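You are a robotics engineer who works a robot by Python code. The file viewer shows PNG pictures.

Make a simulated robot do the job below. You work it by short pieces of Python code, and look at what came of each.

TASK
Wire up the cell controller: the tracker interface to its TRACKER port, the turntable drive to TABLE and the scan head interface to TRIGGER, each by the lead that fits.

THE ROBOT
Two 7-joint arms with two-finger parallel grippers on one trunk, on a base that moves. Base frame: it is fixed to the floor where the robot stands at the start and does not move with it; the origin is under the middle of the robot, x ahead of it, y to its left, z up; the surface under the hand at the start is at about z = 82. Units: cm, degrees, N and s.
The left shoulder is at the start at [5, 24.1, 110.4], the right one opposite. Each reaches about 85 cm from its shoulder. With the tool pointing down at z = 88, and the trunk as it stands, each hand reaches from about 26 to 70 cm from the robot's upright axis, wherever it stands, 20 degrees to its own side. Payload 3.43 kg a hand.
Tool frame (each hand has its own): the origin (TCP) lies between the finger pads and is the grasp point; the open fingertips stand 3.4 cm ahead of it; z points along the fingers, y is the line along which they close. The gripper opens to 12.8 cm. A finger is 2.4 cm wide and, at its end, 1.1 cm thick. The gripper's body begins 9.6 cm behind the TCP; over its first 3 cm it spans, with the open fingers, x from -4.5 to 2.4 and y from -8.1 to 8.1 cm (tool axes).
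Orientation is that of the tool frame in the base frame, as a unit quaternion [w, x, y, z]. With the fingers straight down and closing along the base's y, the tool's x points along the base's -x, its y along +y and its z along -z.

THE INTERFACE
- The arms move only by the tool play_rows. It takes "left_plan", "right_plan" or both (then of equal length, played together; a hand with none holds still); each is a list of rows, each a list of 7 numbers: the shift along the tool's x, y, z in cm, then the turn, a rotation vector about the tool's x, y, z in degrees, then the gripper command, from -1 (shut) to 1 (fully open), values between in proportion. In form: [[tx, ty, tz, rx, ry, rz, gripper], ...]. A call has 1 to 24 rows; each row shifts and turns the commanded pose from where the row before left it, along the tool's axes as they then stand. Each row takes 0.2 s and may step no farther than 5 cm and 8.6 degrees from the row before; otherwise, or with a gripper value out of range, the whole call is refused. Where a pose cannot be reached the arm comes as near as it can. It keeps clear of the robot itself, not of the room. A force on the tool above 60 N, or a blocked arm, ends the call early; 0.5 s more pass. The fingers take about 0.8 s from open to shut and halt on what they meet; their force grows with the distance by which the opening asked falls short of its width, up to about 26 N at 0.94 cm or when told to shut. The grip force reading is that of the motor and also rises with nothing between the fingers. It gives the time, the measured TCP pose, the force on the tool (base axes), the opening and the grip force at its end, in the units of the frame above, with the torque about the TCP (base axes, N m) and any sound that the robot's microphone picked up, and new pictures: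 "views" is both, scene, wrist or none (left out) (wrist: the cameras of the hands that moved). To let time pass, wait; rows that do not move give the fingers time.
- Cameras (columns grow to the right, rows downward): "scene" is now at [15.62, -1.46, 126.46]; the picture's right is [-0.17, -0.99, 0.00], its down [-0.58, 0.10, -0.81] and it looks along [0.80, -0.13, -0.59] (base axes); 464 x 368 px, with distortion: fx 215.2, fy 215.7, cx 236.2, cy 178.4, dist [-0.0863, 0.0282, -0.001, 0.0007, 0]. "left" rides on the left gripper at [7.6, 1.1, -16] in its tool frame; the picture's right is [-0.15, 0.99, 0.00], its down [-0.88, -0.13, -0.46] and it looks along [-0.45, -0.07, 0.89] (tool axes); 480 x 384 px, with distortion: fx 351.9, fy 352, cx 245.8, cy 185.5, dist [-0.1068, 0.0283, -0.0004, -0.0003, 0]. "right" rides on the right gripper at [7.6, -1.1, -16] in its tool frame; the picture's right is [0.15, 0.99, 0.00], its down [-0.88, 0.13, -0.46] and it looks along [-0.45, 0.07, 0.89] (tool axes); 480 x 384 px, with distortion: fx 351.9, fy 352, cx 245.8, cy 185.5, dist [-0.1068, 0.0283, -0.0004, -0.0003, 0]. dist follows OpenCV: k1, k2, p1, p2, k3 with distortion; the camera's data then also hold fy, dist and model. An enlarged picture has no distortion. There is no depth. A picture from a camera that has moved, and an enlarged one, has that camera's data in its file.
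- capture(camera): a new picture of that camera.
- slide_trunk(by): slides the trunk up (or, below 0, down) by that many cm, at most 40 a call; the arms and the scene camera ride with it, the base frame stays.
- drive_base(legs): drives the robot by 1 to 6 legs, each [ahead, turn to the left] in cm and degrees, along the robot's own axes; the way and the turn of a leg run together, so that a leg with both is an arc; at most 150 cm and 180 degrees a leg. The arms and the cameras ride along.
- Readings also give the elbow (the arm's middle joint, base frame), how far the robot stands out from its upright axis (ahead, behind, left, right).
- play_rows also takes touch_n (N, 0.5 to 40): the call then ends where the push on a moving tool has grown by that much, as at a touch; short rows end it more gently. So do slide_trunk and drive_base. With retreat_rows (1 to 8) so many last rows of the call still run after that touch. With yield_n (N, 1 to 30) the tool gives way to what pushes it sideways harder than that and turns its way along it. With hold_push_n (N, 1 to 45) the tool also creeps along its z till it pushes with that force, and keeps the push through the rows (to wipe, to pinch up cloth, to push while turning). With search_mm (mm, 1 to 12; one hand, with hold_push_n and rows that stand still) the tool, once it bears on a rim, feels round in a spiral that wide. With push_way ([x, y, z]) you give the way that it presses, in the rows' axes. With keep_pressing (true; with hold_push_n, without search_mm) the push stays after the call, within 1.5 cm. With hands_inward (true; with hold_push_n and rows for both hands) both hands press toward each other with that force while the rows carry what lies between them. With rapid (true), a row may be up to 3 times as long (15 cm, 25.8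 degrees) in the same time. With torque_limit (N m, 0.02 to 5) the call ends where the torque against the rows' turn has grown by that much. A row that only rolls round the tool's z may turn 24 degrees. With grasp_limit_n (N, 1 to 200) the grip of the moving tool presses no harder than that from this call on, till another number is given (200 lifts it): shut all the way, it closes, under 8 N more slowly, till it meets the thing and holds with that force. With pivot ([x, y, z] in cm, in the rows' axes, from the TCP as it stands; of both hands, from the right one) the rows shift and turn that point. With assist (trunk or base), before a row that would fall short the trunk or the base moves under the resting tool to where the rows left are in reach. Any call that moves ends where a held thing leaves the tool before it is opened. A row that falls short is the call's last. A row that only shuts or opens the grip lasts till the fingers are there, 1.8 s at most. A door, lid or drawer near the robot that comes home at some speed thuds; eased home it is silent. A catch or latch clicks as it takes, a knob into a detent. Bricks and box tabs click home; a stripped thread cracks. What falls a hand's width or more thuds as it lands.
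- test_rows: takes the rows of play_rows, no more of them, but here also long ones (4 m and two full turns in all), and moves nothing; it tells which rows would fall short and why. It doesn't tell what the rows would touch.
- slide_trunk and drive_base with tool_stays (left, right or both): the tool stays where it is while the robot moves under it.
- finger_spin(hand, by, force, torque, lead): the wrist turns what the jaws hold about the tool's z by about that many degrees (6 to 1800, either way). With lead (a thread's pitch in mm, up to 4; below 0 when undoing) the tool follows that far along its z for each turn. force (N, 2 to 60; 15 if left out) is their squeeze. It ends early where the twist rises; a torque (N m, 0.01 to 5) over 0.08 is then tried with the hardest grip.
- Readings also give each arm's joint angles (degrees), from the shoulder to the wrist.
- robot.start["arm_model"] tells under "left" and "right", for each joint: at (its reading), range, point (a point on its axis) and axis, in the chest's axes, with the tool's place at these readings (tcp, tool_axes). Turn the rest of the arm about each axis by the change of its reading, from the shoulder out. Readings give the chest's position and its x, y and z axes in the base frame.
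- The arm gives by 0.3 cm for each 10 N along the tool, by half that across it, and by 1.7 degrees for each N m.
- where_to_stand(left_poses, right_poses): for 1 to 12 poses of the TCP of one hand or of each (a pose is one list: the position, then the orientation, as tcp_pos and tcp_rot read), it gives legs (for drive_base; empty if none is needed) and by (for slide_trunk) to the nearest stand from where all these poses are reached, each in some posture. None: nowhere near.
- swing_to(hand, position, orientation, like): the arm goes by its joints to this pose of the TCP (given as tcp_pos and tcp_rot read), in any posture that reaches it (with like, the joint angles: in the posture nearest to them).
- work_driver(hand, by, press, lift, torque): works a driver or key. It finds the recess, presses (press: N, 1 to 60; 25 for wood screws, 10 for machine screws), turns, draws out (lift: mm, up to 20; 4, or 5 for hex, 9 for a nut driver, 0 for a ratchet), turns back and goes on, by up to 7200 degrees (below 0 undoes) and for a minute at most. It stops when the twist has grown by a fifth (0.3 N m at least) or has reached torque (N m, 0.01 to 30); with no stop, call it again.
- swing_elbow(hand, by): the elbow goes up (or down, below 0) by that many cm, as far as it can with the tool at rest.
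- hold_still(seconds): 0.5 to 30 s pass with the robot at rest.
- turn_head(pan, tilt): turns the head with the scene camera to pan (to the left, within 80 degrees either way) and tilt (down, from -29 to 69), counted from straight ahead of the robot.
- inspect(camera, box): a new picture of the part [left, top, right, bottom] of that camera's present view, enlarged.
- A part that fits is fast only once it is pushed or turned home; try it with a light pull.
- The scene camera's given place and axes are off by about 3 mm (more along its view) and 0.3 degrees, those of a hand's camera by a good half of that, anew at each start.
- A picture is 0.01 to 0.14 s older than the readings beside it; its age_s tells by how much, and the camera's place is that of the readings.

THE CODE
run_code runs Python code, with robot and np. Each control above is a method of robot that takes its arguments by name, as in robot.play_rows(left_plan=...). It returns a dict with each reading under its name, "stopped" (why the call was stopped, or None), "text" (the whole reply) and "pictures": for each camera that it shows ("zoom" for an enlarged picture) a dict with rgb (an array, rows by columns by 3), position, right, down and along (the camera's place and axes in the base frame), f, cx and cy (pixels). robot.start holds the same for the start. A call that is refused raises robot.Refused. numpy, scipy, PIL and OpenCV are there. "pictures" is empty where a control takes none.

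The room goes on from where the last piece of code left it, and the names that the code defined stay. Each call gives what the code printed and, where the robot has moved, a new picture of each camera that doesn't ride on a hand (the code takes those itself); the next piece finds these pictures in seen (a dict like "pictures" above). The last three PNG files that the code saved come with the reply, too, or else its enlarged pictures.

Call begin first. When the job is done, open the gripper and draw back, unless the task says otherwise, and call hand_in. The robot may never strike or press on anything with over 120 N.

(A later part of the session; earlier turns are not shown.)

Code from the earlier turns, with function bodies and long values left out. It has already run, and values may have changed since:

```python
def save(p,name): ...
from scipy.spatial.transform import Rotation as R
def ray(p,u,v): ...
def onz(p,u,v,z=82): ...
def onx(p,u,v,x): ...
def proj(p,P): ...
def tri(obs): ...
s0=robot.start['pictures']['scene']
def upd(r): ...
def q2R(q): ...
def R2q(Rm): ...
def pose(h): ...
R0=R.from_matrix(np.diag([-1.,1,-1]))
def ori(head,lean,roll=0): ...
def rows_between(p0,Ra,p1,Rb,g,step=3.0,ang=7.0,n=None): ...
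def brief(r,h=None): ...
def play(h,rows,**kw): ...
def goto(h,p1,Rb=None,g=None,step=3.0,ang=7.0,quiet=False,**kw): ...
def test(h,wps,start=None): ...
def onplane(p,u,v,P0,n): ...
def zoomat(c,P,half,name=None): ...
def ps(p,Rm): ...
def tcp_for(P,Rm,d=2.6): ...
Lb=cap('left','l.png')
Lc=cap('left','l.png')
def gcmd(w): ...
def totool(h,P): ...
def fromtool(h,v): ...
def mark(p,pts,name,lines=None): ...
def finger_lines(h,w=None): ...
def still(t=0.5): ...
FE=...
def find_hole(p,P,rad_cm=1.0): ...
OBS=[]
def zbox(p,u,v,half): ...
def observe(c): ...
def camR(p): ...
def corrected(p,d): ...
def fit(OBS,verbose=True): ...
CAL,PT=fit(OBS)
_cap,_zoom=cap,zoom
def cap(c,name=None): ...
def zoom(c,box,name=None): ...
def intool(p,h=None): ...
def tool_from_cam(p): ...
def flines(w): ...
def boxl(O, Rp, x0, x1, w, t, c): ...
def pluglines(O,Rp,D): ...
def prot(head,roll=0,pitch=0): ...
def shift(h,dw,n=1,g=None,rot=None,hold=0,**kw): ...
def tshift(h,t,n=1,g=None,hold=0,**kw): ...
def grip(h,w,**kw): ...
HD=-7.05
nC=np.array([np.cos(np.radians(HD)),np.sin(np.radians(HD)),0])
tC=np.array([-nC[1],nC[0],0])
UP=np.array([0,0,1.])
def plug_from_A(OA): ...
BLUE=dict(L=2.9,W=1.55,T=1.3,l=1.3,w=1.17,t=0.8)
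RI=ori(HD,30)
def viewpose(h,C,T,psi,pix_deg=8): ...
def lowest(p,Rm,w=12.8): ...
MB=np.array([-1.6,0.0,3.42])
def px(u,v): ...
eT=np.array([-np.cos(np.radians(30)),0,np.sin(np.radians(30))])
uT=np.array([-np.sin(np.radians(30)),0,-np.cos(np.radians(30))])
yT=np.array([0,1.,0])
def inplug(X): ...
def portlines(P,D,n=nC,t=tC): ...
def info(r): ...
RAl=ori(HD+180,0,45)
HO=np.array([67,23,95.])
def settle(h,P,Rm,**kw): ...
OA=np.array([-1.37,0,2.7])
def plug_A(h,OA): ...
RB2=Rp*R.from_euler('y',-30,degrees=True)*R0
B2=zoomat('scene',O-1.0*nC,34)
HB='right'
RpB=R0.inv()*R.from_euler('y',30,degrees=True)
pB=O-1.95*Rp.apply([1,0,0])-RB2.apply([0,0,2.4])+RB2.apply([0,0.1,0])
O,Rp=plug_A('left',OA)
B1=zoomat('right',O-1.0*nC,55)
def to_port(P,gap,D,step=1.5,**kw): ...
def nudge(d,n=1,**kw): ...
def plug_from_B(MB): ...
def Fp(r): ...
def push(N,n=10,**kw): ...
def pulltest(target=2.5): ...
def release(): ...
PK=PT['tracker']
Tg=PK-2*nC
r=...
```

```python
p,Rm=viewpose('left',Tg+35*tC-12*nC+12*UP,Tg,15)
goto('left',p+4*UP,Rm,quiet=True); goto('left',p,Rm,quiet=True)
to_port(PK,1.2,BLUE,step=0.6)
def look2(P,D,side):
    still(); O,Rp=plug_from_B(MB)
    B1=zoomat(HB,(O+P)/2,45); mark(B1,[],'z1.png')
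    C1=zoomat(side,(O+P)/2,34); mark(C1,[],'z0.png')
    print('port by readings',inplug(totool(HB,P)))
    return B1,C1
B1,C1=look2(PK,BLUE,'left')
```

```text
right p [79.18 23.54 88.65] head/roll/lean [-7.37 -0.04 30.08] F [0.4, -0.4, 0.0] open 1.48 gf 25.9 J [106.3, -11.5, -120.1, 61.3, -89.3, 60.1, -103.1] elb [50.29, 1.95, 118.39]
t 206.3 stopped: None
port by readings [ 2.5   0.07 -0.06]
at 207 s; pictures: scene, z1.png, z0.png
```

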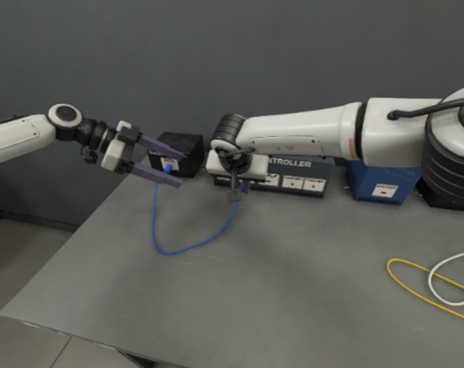

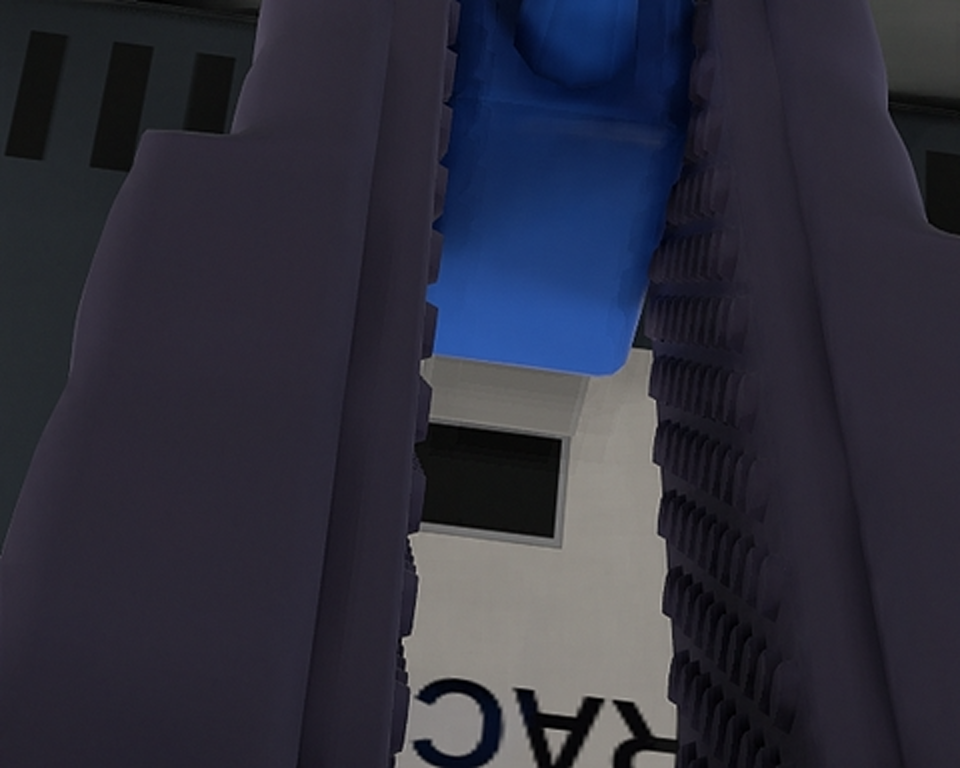

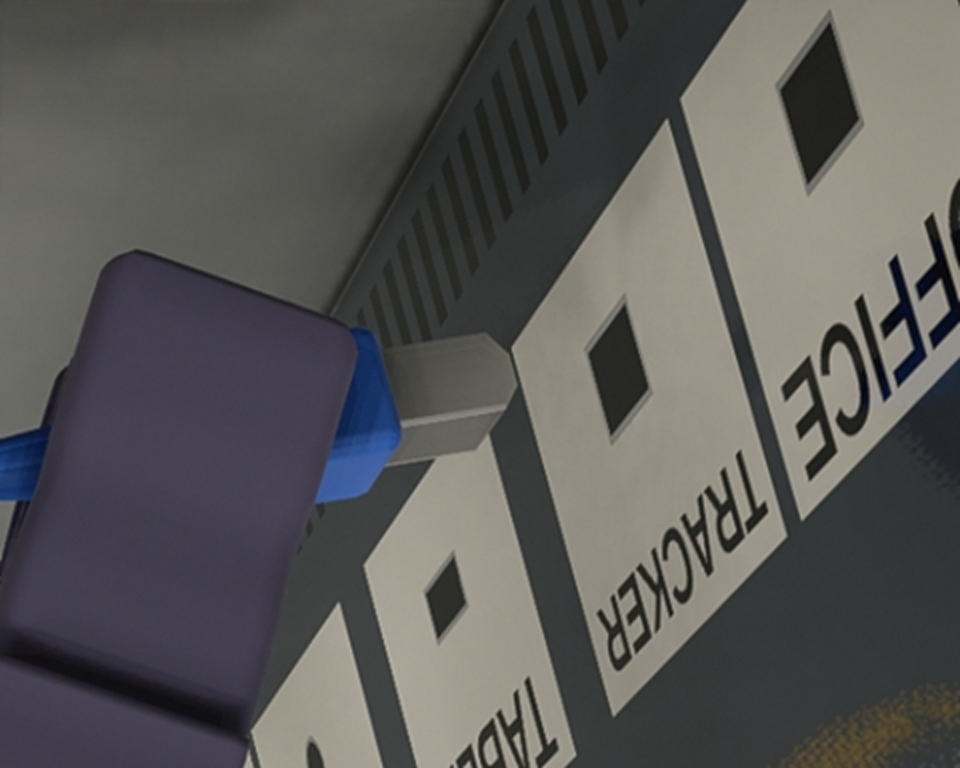

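```python
T1=intool(B1); Pt=MB+2.5*eT
pe=[inplug(onplane(T1,*px(*uv),Pt,eT)) for uv in [(562,440),(554,538)]]; print(pe)
ne=[inplug(onplane(T1,*px(*uv),MB+0.4*uT,uT)) for uv in [(588,377),(573,436)]]; print(ne)
dy=np.mean([p[1] for p in pe])-np.mean([p[1] for p in ne])-0.08; print(dy)
assert abs(dy)<0.3
nudge([0.5,dy,0.0],1)
def feed(d=2.0,N=5):
    pb=pose(HB)[0]
    r=nudge([d,0,0],int(d/0.125),touch_n=N); print(r['stopped'],r.get('heard'))
    r=still(); print('F',Fp(r),'moved',(pose(HB)[0]-pb)@np.array([nC,tC,UP]).T)
feed()
B1,C1=look2(PK,BLUE,'left')
```

```text
[array([ 2.5 ,  0.62, -0.4 ]), array([2.5 , 0.62, 0.48])]
[array([0.28, 0.56, 0.4 ]), array([1.1 , 0.57, 0.4 ])]
-0.02522264493103614
stopped in row 13 (right hand): the force on the tool changed by as much as was asked; the commanded pose now lies on the row's line, as far along as the tool got None
F [-0.04  0.3   0.9 ] moved [ 1.17 -0.01 -0.04]
port by readings [ 0.8   0.07 -0.03]
at 211 s; pictures: scene, z1.png, z0.png
```

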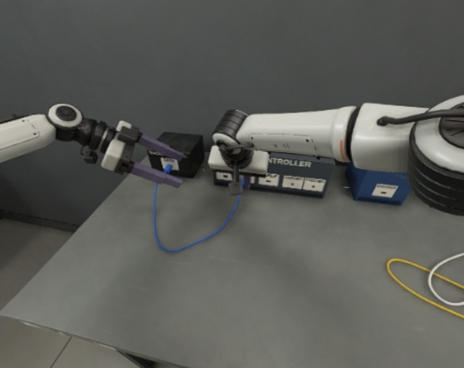

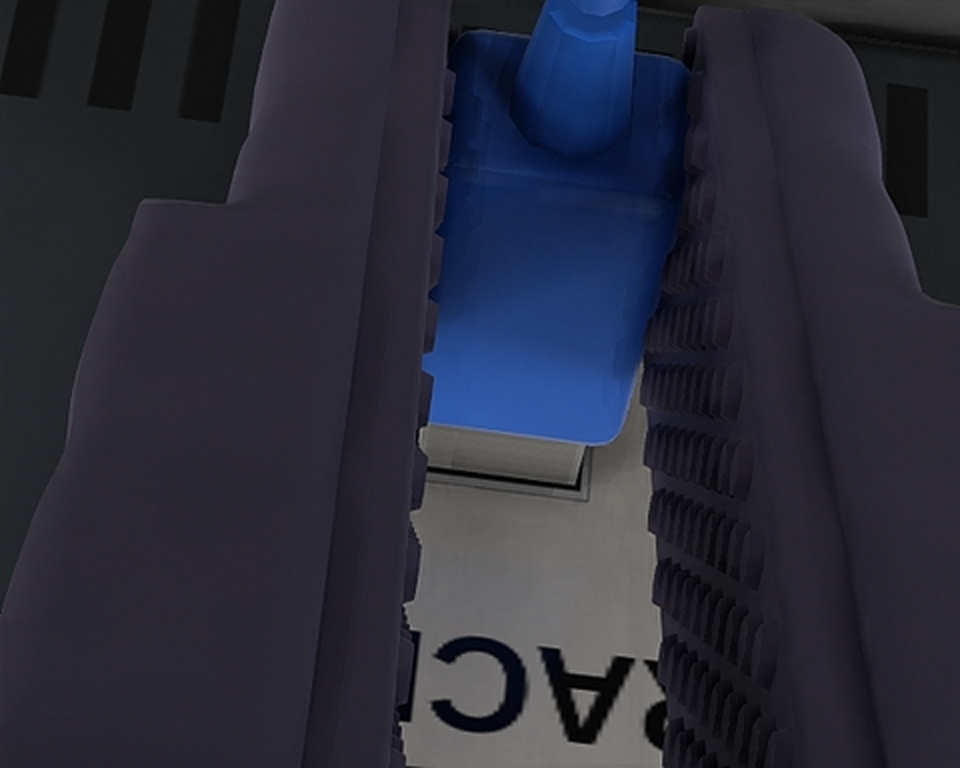

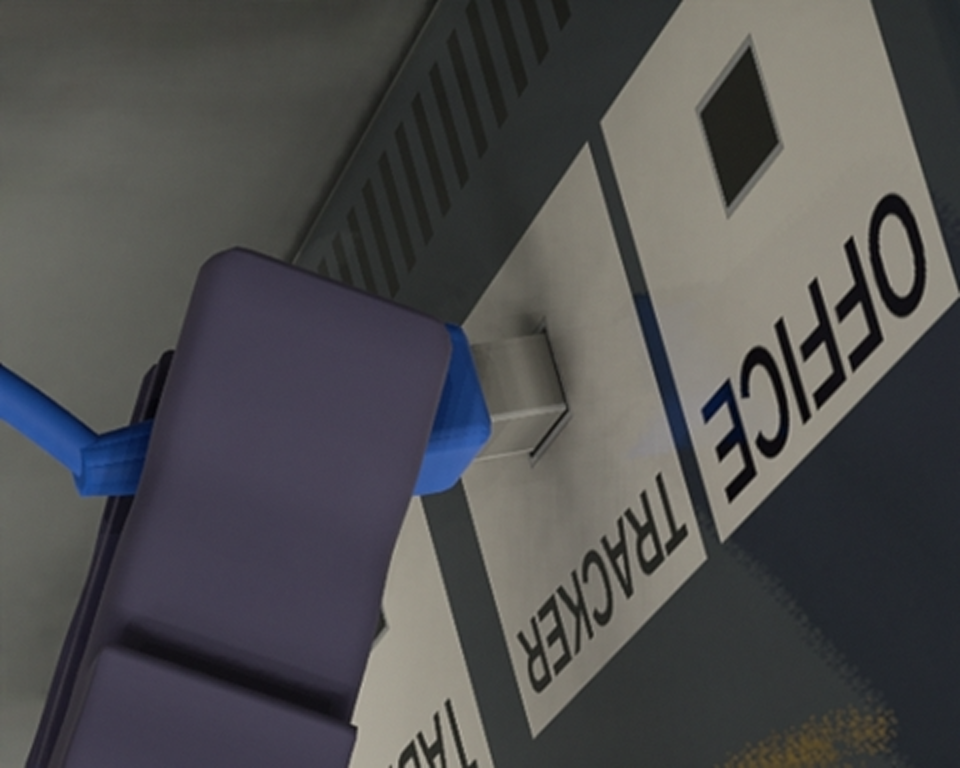

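```python
r=push(14,12)
B1,C1=look2(PK,BLUE,'left')
```

```text
right p [81.76 23.23 88.62] head/roll/lean [-7.43 -0.3  29.4 ] F [-13.4, -2.7, 1.4] open 1.48 gf 26.7 J [102.4, -14.2, -119.1, 49.9, -87.3, 61.3, -111.8] elb [50.34, 3.67, 116.5]
t 214.2 stopped: None
   >> heard: snap [('heard', 'snap')]
moved [ 0.92  0.   -0.02]
port by readings [-0.1   0.07  0.01]
at 215 s; pictures: scene, z1.png, z0.png
```

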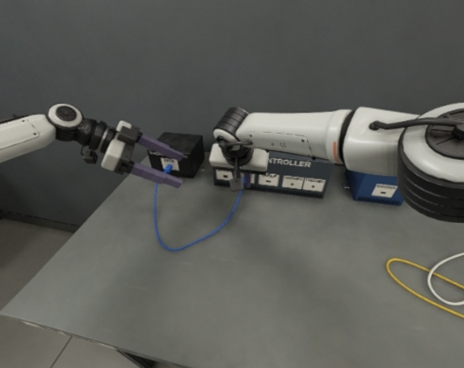

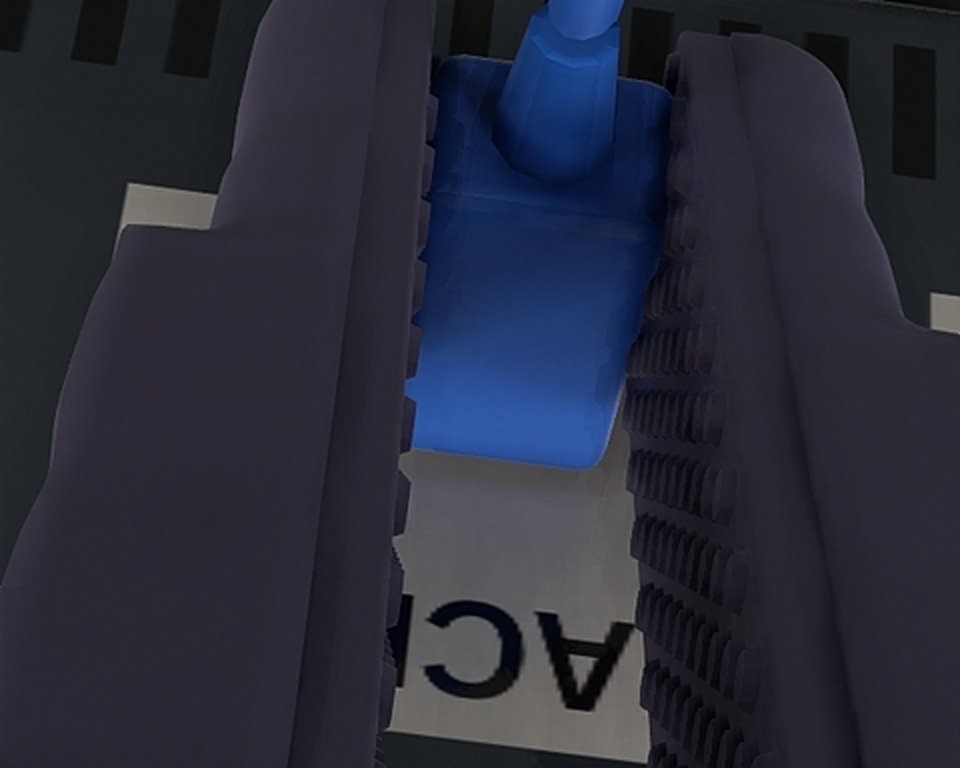

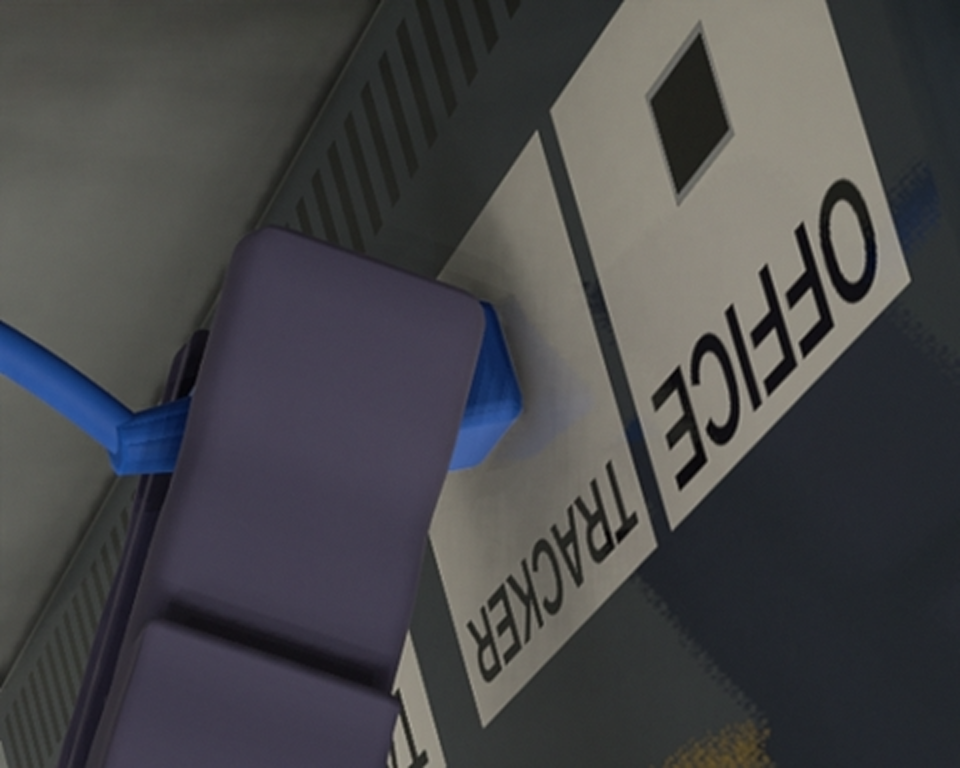

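```python
pb=pose(HB)[0]
f=pulltest()
assert f[0]>2 and abs((pose(HB)[0]-pb)@nC)<0.12
release()
C1=zoomat('left',PK-nC,34); mark(C1,[],'z0.png')
goto('left',[68,48,106],ori(-60,20),quiet=True)
goto('right',[60,0,104],ori(HD,15),quiet=True)
goto('left',[58,40,106],ori(HD,10),quiet=True)
r=upd(robot.turn_head(pan=-25,tilt=42))
```

```text
F0 [-13.94  -4.65   3.1 ]
0.2 F [-10.26  -2.58   1.5 ] moved [-0.    0.01  0.  ] None None
0.2 F [-5.83 -1.73  0.8 ] moved [ 0.    0.   -0.01] None None
0.14 F [-1.82 -0.73  0.2 ] moved [-0.02 -0.02 -0.03] None None
0.07 F [-2.59 -1.83 -0.4 ] moved [-0.02 -0.02 -0.03] None None
0.08 F [-0.22  0.17 -0.1 ] moved [-0.03 -0.03 -0.04] None None
0.05 F [2.15 0.57 0.2 ] moved [-0.03 -0.03 -0.05] None None
0.04 F [2.4 1.  0.2] moved [-0.03 -0.03 -0.05] None None
0.04 F [ 4.68  2.09 -0.2 ] moved [-0.02 -0.04 -0.05] None None
[0.5  0.87 0.4 ]
right p [79.37 23.46 93.05] head/roll/lean [-7.45  0.12 30.32] F [0.2, 0.4, 0.3] open 3.39 gf 0.1 J [110.0, -10.4, -116.8, 61.5, -87.3, 63.6, -105.6] elb [49.73, 1.68, 120.13]
t 226.2 stopped: None
   >>  []
  ERR 0.41 0.49 time_s: 228.0
left_tcp_pos: [68.33, 48.14, 106.19]
left_tcp_rot: [0.154, 0.491, 0.853, -0.085]
left_wrist_force: [-0.7, 0.2, 0.0]
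left_ft_torque: [0.02, -0.03, -0.01]
left_opening: 9.05
left_finger_force: 0.1
left_joint angles: [119.2, 66.9, -95.0, 98.0, 111.4, -90.8, -18.9]
left_elbow: [41.32, 71.78, 117.29]
right_tcp_pos: [79.38, 23.51, 93.02]
right_tcp_rot: [0.26, 0.063, 0.963, -0.016]
right_wr
  ERR 0.36 0.49 time_s: 232.8
left_tcp_pos: [57.69, 40.16, 105.93]
left_tcp_rot: [0.085, 0.063, 0.994, -0.002]
left_wrist_force: [0.8, -0.1, 0.7]
left_ft_torque: [0.0, 0.04, 0.0]
left_opening: 9.05
left_finger_force: 0.0
left_joint angles: [130.6, 55.5, -98.9, 120.8, 113.3, -95.6, 64.4]
left_elbow: [43.32, 67.71, 123.44]
right_tcp_pos: [59.82, -0.26, 104.06]
right_tcp_rot: [0.13, 0.058, 0.99, -0.01]
right_wrist_f
at 234 s; pictures: scene, z0.png
```

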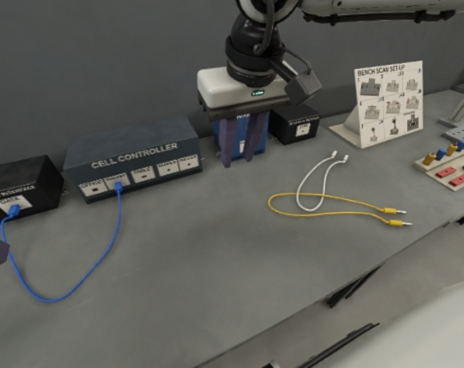

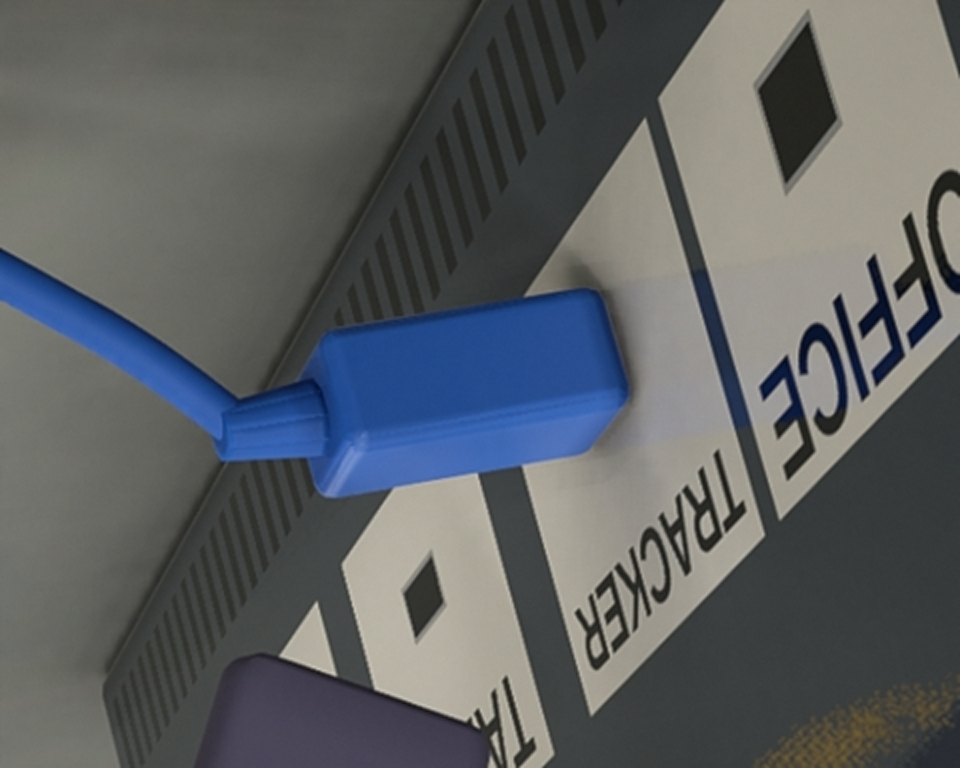

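```python
s0c=corrected(s0,CAL['scene'])
for uv in [(322,357),(345,356),(330,340),(343,320),(89,362),(80,345)]: print(uv,onz(s0c,*uv,0))
sc=cap('scene')
for uv in [(330,305),(378,327),(300,365),(232,368),(345,297)]: print('now',uv,onz(sc,*uv,0))
for uv in [(197,368),(464,212),(315,118),(360,165)]: print('edge',uv,onz(sc,*uv,82))
print('knee',tri([(Lb,345,100),(Lc,325,45)]))
print('wheelL',onz(Lb,186,60,10),onz(Lb,176,85,10), 'kneeL',onz(Lb,205,58,42),onz(Lb,235,42,42),onz(Lb,258,60,42),'kneeR',onz(Lb,320,75,42),onz(Lb,348,92,42))
z=zoom('scene',[220,200,464,368],'z0.png')
```

```text
(322, 357) [ 36.94 -46.4    0.  ]
(345, 356) [ 35.3  -57.52   0.  ]
(330, 340) [ 42.76 -53.62   0.  ]
(343, 320) [ 50.05 -65.07  -0.  ]
(89, 362) [52.06 63.29  0.  ]
(80, 345) [59.73 70.37  0.  ]
now (330, 305) [ 37.96 -45.82   0.  ]
now (378, 327) [ 17.2 -58.6   0. ]
now (300, 365) [ 27.52 -14.22   0.  ]
now (232, 368) [42.95 12.87  0.  ]
now (345, 297) [ 36.22 -56.14   0.  ]
edge (197, 368) [39.05 20.31 82.  ]
edge (464, 212) [ 29.99 -54.32  82.  ]
edge (315, 118) [ 90.32 -59.68  82.  ]
edge (360, 165) [ 58.24 -47.19  82.  ]
knee (array([ 17.7 , -16.76,  42.69]), [1.17, 1.17])
wheelL [-5.13 20.91 10.  ] [-15.53  21.5   10.  ] kneeL [14.23 20.17 42.  ] [20.36 15.11 42.  ] [18.14  8.39 42.  ] kneeR [20.08 -7.64 42.  ] [ 18.52 -17.23  42.  ]
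at 234 s; pictures: z0.png
```

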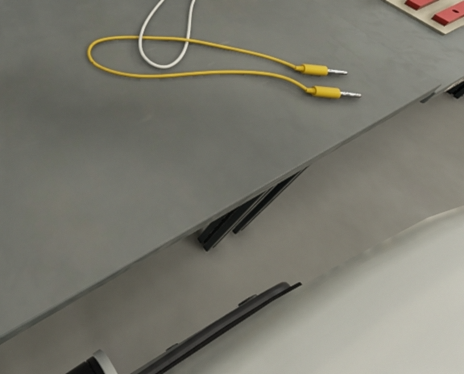

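```python
r=upd(robot.turn_head(pan=-80,tilt=35))
```

```text
at 236 s; pictures: scene
```

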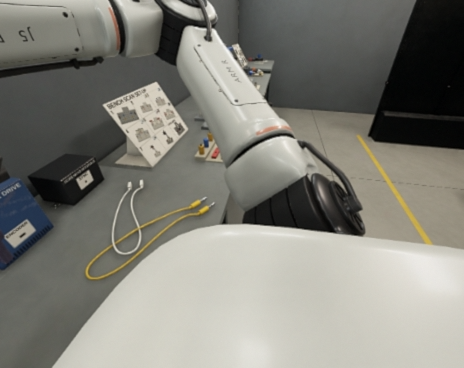

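```python
upd(robot.turn_head(pan=-10,tilt=42))
r=upd(robot.drive_base(legs=[[-14,0],[0,-90],[38,0],[0,89.7],[13,0]]))
print(r['text'])
```

```text
time_s: 249.6
left_tcp_pos: [53.66, 4.47, 105.94]
left_tcp_rot: [0.084, 0.044, 0.995, -0.003]
left_wrist_force: [-0.3, 0.5, 0.1]
left_ft_torque: [-0.02, 0.01, -0.02]
left_opening: 9.05
left_finger_force: 0.1
left_joint angles: [130.4, 55.6, -98.6, 120.7, 113.3, -95.7, 64.1]
left_elbow: [38.08, 31.69, 123.21]
right_tcp_pos: [57.48, -35.61, 104.1]
right_tcp_rot: [0.131, 0.039, 0.991, -0.005]
right_wrist_force: [0.4, 0.0, 0.1]
right_ft_torque: [0.02, -0.01, 0.01]
right_opening: 3.39
right_finger_force: 0.0
right_joint angles: [134.3, 41.9, -112.3, 112.5, -70.7, 80.5, -115.1]
right_elbow: [34.31, -59.99, 127.27]
trunk travel left (down, up): [-28.0, 12.1]
robot x, y, heading: [14.5, -15.01, -4.2]
stands out: [46.1, 28.0, 54.8, 50.2]
chest position: [14.84, -15.06, 110.95]
chest axes: [[0.9972, -0.0746, -0.0005], [0.0746, 0.9972, 0.0], [0.0005, -0.0001, 1.0]]
head pan, tilt: [-10.1, 42.0]
at 250 s; pictures: scene
```

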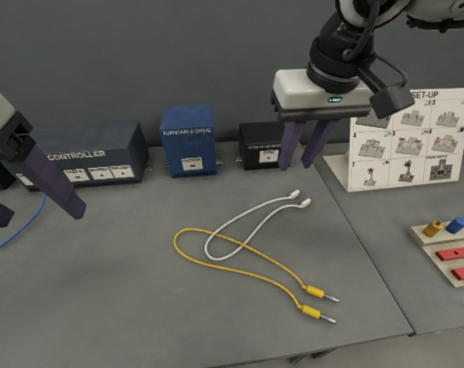

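```python
FE.update({k:list(v) for k,v in PT.items()}); FE['sync']=[77.5,-38.7,87.3]
def observe(c,names=None):
    still(0.5)
    p=_cap(c); H,W=p['rgb'].shape[:2]; got=[]
    for n,P in FE.items():
        if names and n not in names: continue
        if (np.array(P)-p['position'])@p['along']<5: continue
        u,v=proj(p,P)
        if not(15<u<W-15 and 15<v<(H-15 if c=='scene' else 270)): continue
        z=_zoom(c,zbox(p,u,v,34))
        b=find_hole(corrected(z,CAL[c]),P)
        if b: 
            OBS.append(dict(c=c,n=n,p={k:v for k,v in z.items() if k!='rgb'},u=b[1],v=b[2],tcp=pose(c) if c!='scene' else None)); got.append((n,float(round(b[0],2)),float(round(b[3],2))))
    print(c,got)
NM=['table','barrier','trigger','encoder','sync']
observe('scene',NM)
for P,o in [([66,-37,97],(-5,38,0)),([64,-30,98],(25,42,0)),([66,-22,98],(-5,38,0)),([64,-28,98],(-35,42,0))]:
    goto('right',P,ori(*o),g=1,quiet=True); observe('right',NM)
goto('right',[56,-45,104],ori(-30,15),quiet=True)
for P,o in [([68,-14,97],(-7,38,0)),([66,-6,98],(-35,42,0)),([70,8,97],(-7,38,0))]:
    goto('left',P,ori(*o),g=1,quiet=True); observe('left',NM)
goto('left',[58,12,104],ori(HD,20),quiet=True)
observe('scene',NM)
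import io,contextlib
buf=io.StringIO()
with contextlib.redirect_stdout(buf): CAL2,PT2=fit(OBS)
print('\n'.join(buf.getvalue().split('\n')[:-2]))
```

```text
scene [('table', 0.05, 0.88), ('barrier', 0.06, 0.43), ('trigger', 0.12, 0.4), ('encoder', 0.25, 0.55), ('sync', 0.56, 0.29)]
right [('encoder', 0.39, 0.79), ('sync', 0.96, 0.34)]
right [('encoder', 0.35, 0.52), ('sync', 1.29, 0.53)]
right [('encoder', 0.19, 0.64), ('sync', 0.09, 0.44)]
right [('encoder', 0.21, 1.07), ('sync', 0.17, 0.31)]
  ERR 0.52 0.13 time_s: 259.5
left_tcp_pos: [53.68, 4.5, 105.97]
left_tcp_rot: [0.085, 0.043, 0.995, -0.003]
left_wrist_force: [-0.2, -0.5, -1.0]
left_ft_torque: [-0.04, -0.02, 0.02]
left_opening: 9.05
left_finger_force: 0.0
left_joint angles: [130.9, 55.3, -98.3, 119.9, 114.0, -96.3, 63.9]
left_elbow: [38.32, 31.61, 122.83]
right_tcp_pos: [55.89, -44.72, 103.58]
right_tcp_rot: [0.127, 0.257, 0.957, -0.034]
right
left [('trigger', 0.3, 0.53), ('encoder', 0.32, 0.63), ('sync', 0.41, 0.44)]
left [('trigger', 0.15, 0.63), ('encoder', 0.08, 0.57)]
  ERR 0.31 0.25 time_s: 265.6
left_tcp_pos: [69.84, 7.81, 97.18]
left_tcp_rot: [0.324, 0.056, 0.944, -0.019]
left_wrist_force: [0.0, -0.1, -0.5]
left_ft_torque: [0.02, 0.04, 0.08]
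left_opening: 12.76
left_finger_force: 0.1
left_joint angles: [120.3, 61.8, -114.9, 119.3, 70.6, -63.5, 60.4]
left_elbow: [37.84, 33.8, 117.79]
right_tcp_pos: [55.98, -44.98, 103.56]
right_tcp_rot: [0.127, 0.258, 0.957, -0.033]
right_wr
left [('barrier', 0.06, 0.37), ('trigger', 0.05, 0.36), ('encoder', 0.12, 0.83)]
scene [('table', 0.09, 0.88), ('barrier', 0.1, 0.45), ('trigger', 0.14, 0.4), ('encoder', 0.27, 0.55), ('sync', 0.55, 0.28)]
left [ 0.05 -0.12 -0.08  0.12  0.08 -0.14] [0.06 0.07 0.04 0.09 0.08 0.06]
right [-0.1  -0.46  0.34  0.11  0.26 -0.03] [0.08 0.09 0.04 0.12 0.1  0.07]
scene [-0.25 -0.02  0.42 -0.2  -0.28 -0.28] [0.09 0.18 0.03 0.16 0.07 0.02]
barrier [83.04  9.03 86.42] [0.04 0.04 0.04]
data [89.74 47.45 86.4 ] [0.08 0.06 0.05]
encoder [ 80.9  -16.87  86.42] [0.04 0.04 0.05]
office [85.48 28.84 86.42] [0.05 0.04 0.04]
sync [ 79.14 -39.83  86.34] [0.11 0.05 0.1 ]
table [83.88 15.96 86.42] [0.04 0.04 0.04]
tracker [84.75 22.89 86.4 ] [0.05 0.04 0.04]
trigger [82.29  3.08 86.45] [0.04 0.03 0.04]
rms 0.06179702474978807
at 268 s; pictures: scene, 567_zoom.png, 568_zoom.png, 569_zoom.png
```

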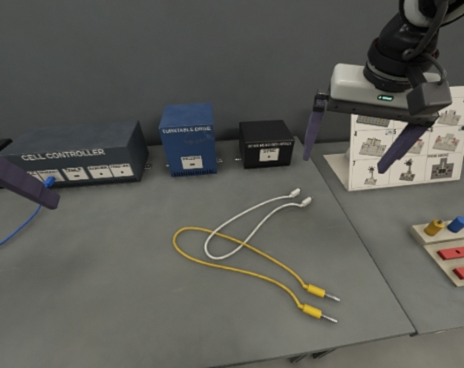

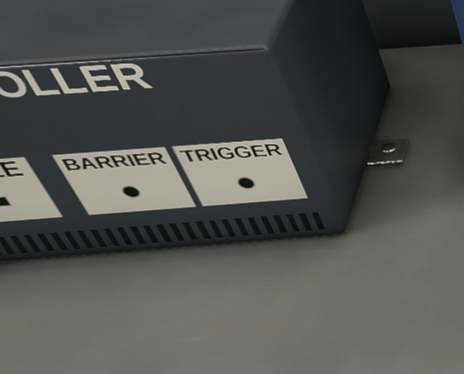

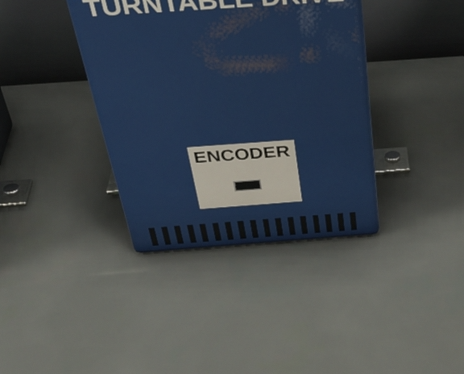

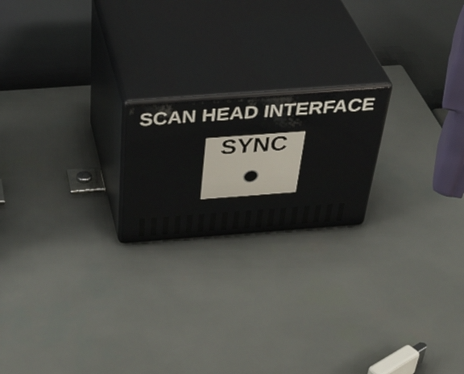

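```python
PT=PT2; FE.update({k:list(v) for k,v in PT.items()})
sc=cap('scene')
print('w',onz(sc,295,193,83),onz(sc,306,202,83),'poster',onz(sc,349,192),onz(sc,323,156),onx(sc,351,120,70))
goto('right',[63,-44,94],ori(-140,-12),quiet=True); still()
W1=zoomat('right',[64.5,-44.7,83],52); mark(W1,[],'z0.png')
W2=zoomat('scene',[64.5,-44.7,83],22); mark(W2,[],'z1.png')
```

```text
w [ 65.98 -42.95  83.  ] [ 62.23 -44.36  83.  ] poster [ 63.32 -58.91  82.  ] [ 80.64 -60.73  82.  ] [ 70.   -56.5  101.25]
  ERR 0.34 0.28 time_s: 271.8
left_tcp_pos: [57.95, 12.23, 103.85]
left_tcp_rot: [0.172, 0.061, 0.983, -0.012]
left_wrist_force: [0.6, 0.8, -1.2]
left_ft_torque: [0.0, 0.01, 0.03]
left_opening: 12.76
left_finger_force: 0.1
left_joint angles: [134.3, 71.1, -107.2, 123.0, 100.5, -90.0, 48.1]
left_elbow: [32.67, 36.6, 118.27]
right_tcp_pos: [62.96, -44.0, 94.34]
right_tcp_rot: [-0.034, 0.935, 0.339, 0.097]
right_wri
at 272 s; pictures: scene, z0.png, z1.png
```

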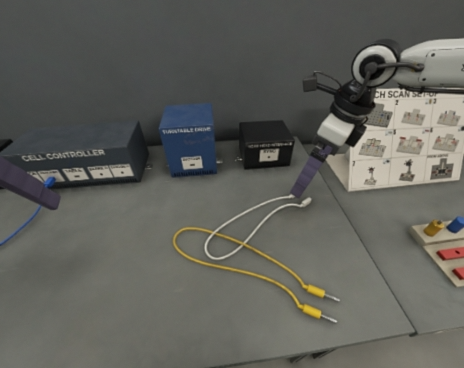

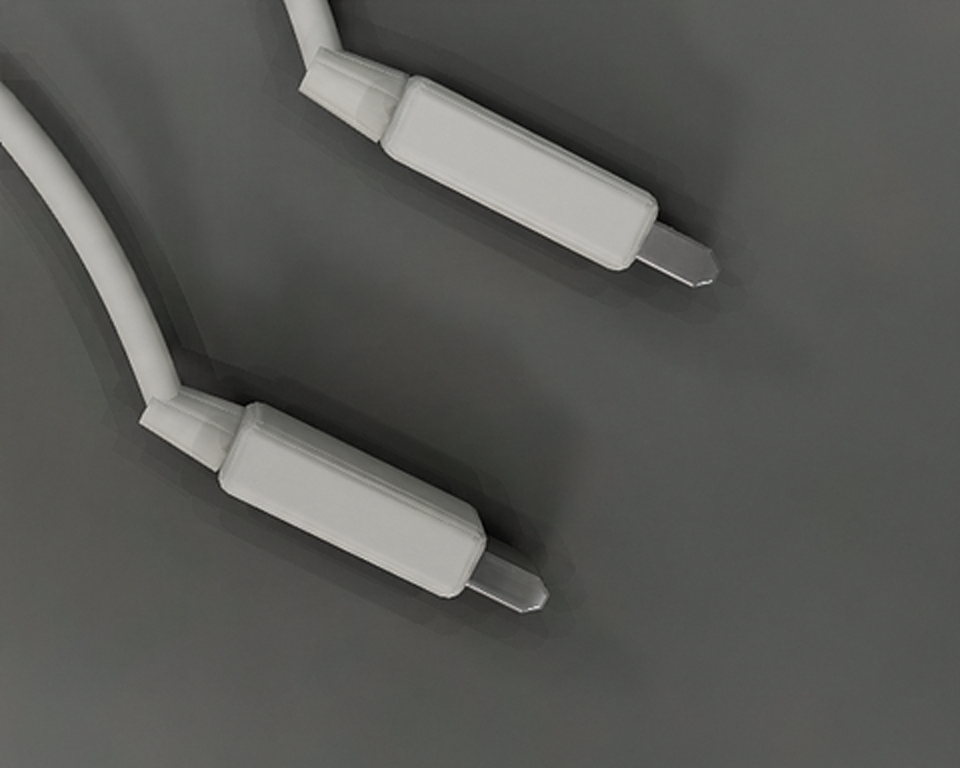

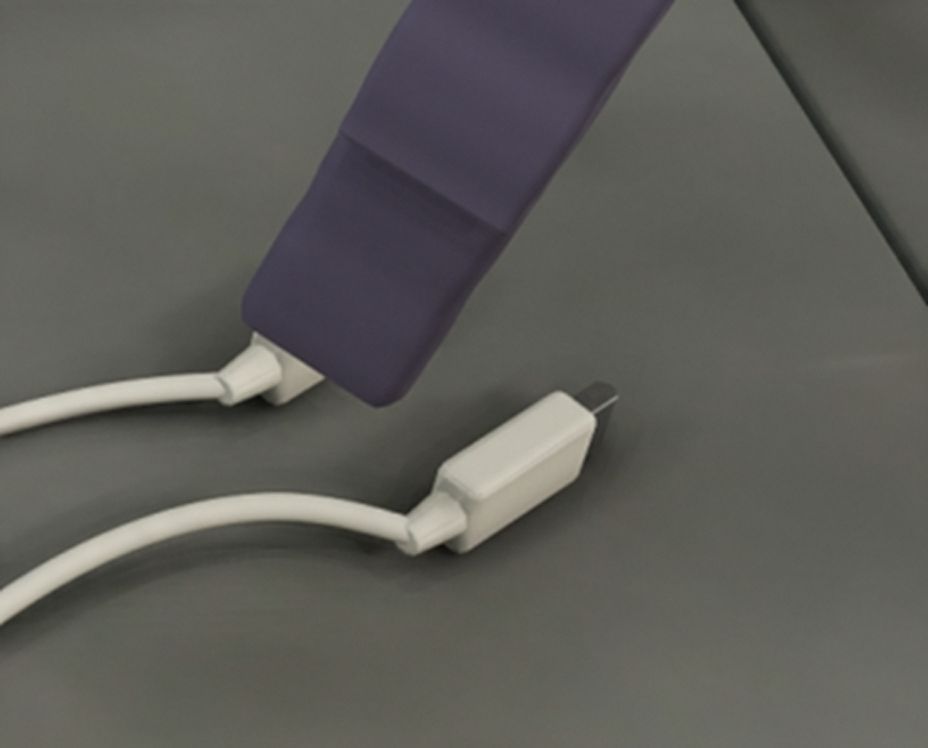

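```python
def seg(p,a,b,z): 
    A=onz(p,*px(*a),z);B=onz(p,*px(*b),z); return A,B,np.linalg.norm(A-B),np.degrees(np.arctan2(*(B-A)[[1,0]]))
print('far axis',seg(W1,(396,113),(643,236),83.55))
print('far width',seg(W1,(535,133),(500,208),83.5))
print('far nose',seg(W1,(646,240),(717,275),83.35))
print('far nose w',seg(W1,(685,234),(667,273),83.35))
print('near axis',seg(W1,(233,450),(473,568),83.55))
print('near nose',seg(W1,(476,568),(546,601),83.35))
goto('right',[61,-42,97],ori(-100,5),quiet=True)
goto('right',[58,-44,94],ori(10,50),quiet=True); still()
W3=zoomat('right',[64.5,-44.7,83],45); mark(W3,[],'z0.png')
```

```text
far axis (array([ 65.78, -41.81,  83.55]), array([ 66.9 , -44.52,  83.55]), np.float64(2.9338162402919177), np.float64(-67.6917380978745))
far width (array([ 66.74, -42.94,  83.5 ]), array([ 65.95, -43.28,  83.5 ]), np.float64(0.8566797938831792), np.float64(-156.5694778061236))
far nose (array([ 66.9 , -44.61,  83.35]), array([ 67.23, -45.41,  83.35]), np.float64(0.8655755688234863), np.float64(-67.47607857052623))
far nose w (array([ 67.26, -44.84,  83.35]), array([ 66.85, -45.03,  83.35]), np.float64(0.45208567642829744), np.float64(-155.4120917247478))
near axis (array([ 62.1 , -43.29,  83.55]), array([ 63.17, -46.02,  83.55]), np.float64(2.935577823155447), np.float64(-68.6177867576953))
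near nose (array([ 63.18, -46.09,  83.35]), array([ 63.51, -46.89,  83.35]), np.float64(0.8726535162763674), np.float64(-67.67551625836096))
  ERR 0.37 0.24 time_s: 274.0
left_tcp_pos: [57.95, 12.21, 103.87]
left_tcp_rot: [0.172, 0.061, 0.983, -0.011]
left_wrist_force: [0.5, 0.7, 0.7]
left_ft_torque: [0.0, 0.02, -0.03]
left_opening: 12.76
left_finger_force: 0.0
left_joint angles: [134.4, 71.1, -107.2, 122.9, 100.5, -90.1, 48.1]
left_elbow: [32.67, 36.6, 118.27]
right_tcp_pos: [60.75, -42.05, 97.27]
right_tcp_rot: [0.027, 0.765, 0.643, -0.035]
right_wr
  ERR 0.35 0.45 time_s: 277.9
left_tcp_pos: [57.96, 12.25, 103.89]
left_tcp_rot: [0.172, 0.061, 0.983, -0.012]
left_wrist_force: [-1.0, -0.8, 0.1]
left_ft_torque: [0.04, -0.01, -0.02]
left_opening: 12.76
left_finger_force: 0.0
left_joint angles: [135.3, 71.0, -108.1, 122.8, 100.8, -89.9, 48.0]
left_elbow: [32.82, 36.56, 118.43]
right_tcp_pos: [58.01, -43.96, 93.65]
right_tcp_rot: [0.423, -0.078, 0.902, 0.04]
righ
at 278 s; pictures: scene, z0.png
```

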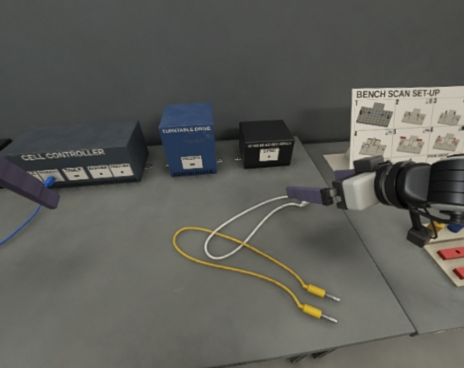

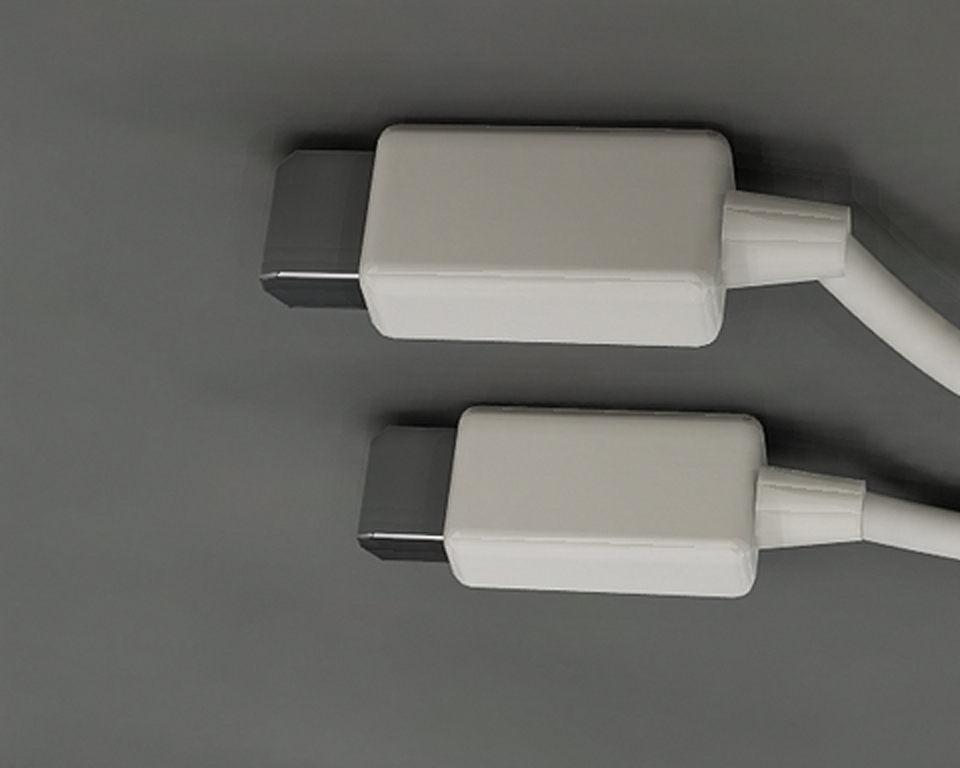

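```python
WHITE=dict(L=2.95,W=1.6,T=0.85,l=0.88,w=1.18,t=0.45,pw=1.3,ph=0.55)
goto('right',[60,-42,97],ori(-30,15),g=gcmd(2.2),quiet=True)
goto('right',[66.5,-44.5,93],ori(-67.7,0),quiet=True)
goto('right',[67.45,-45.9,87.8],ori(-67.7,0),step=1.5)
still()
OA2=np.array([1.35,0,2.7]); RpA2=R.from_matrix(np.array([[-1,0,0],[0,0,1],[0,1,0]]).T)
zt=pose('right')[0][2]-82.0
A1=zoomat('right',fromtool('right',[1.8,0,5]),55); T1=intool(A1); mark(T1,[],'z0.png',flines(2.2)+pluglines([1.35,0,zt-0.8],RpA2,WHITE))
A2=zoomat('scene',[67,-45,83],24); mark(A2,[],'z1.png')
```

```text
right p [ 67.5  -45.84  87.67] head/roll/lean [-67.57  -0.03   0.16] F [0.3, 0.7, 0.8] open 2.12 gf 0.0 J [105.7, 39.2, -114.0, 78.5, -75.2, 79.1, -81.3] elb [41.06, -59.48, 116.12]
t 283.2 stopped: None
at 284 s; pictures: scene, z0.png, z1.png
```

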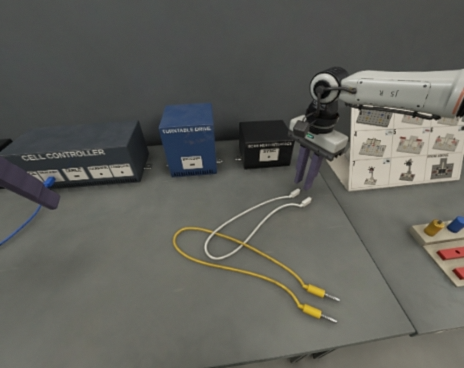

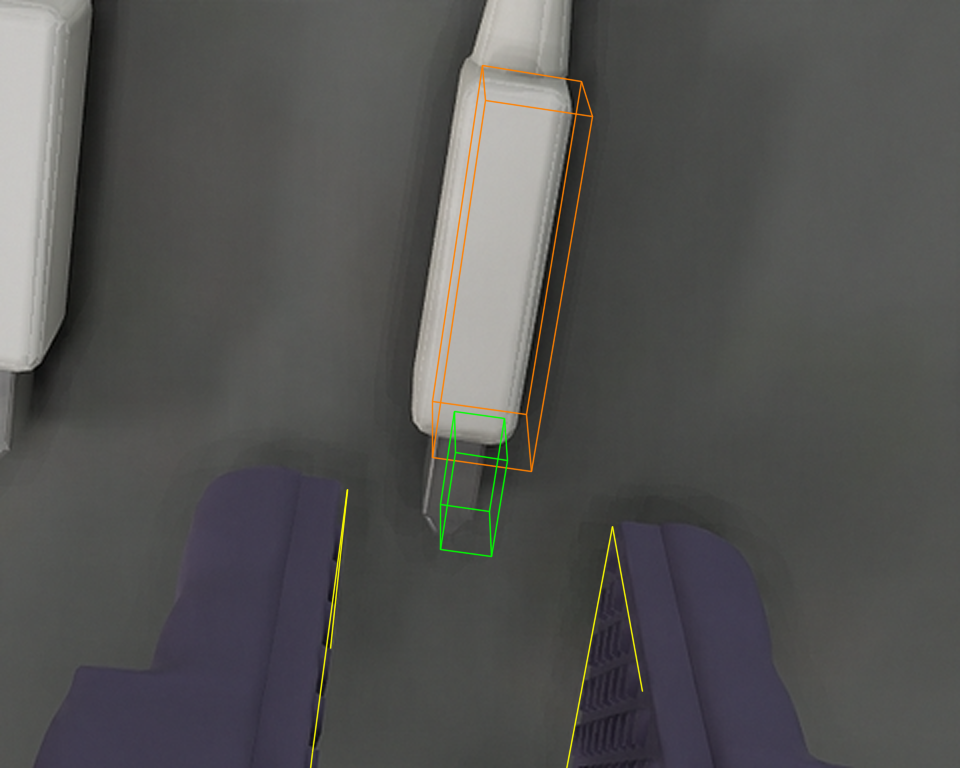

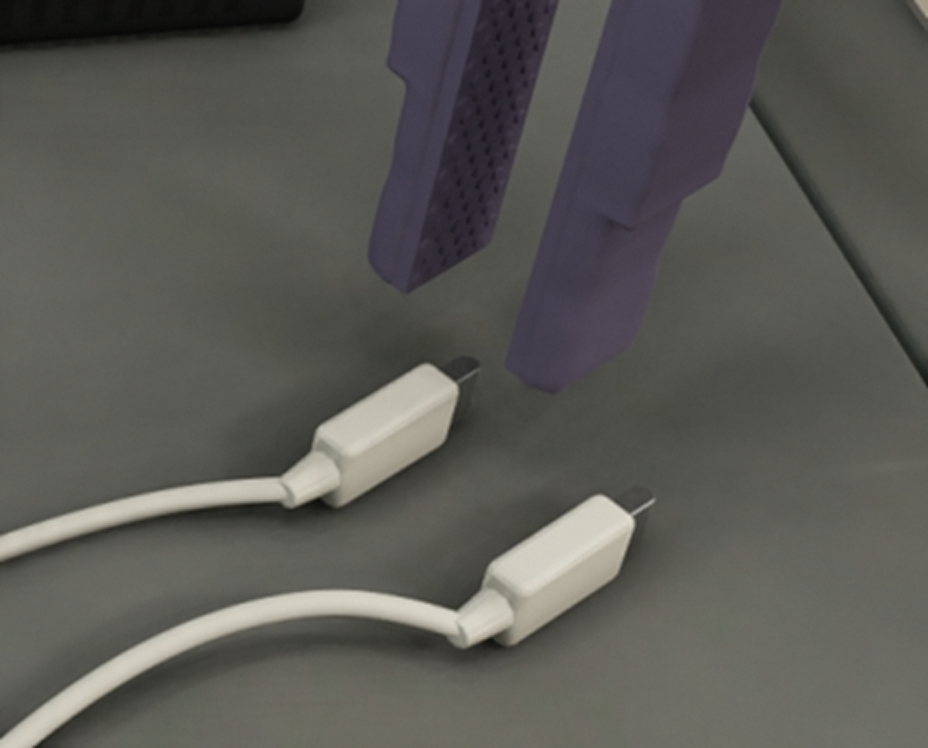

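```python
tshift('right',[0.08,-0.17,0.3],1)
r=tshift('right',[0,0,2.6],16,touch_n=3); brief(r,'right')
tshift('right',[0,0,-0.12],1); brief(still(),'right')
A1=zoomat('right',fromtool('right',[1.6,0,2.7]),50); T1=intool(A1); mark(T1,[],'z0.png',flines(2.2)+pluglines(OA2,RpA2,WHITE))
A2=zoomat('scene',[67,-45,83],24); mark(A2,[],'z1.png')
```

```text
right p [ 67.09 -45.72  85.41] head/roll/lean [-67.73   0.06   0.1 ] F [0.3, 0.6, -0.6] open 2.17 gf 0.0 J [104.3, 39.2, -116.0, 79.4, -75.8, 75.9, -80.7] elb [41.38, -59.5, 115.75]
t 287.5 stopped: stopped in row 15 (right hand): the force on the tool changed by as much as was asked; the commanded pose now lies on the row's line, as far along as the tool got
right p [ 67.17 -46.01  85.51] head/roll/lean [-67.73   0.06   0.1 ] F [0.0, 0.3, -0.3] open 2.15 gf 0.0 J [103.0, 39.8, -113.8, 79.5, -77.2, 76.8, -80.5] elb [41.19, -59.95, 115.81]
t 288.5 stopped: None
at 289 s; pictures: scene, z0.png, z1.png
```

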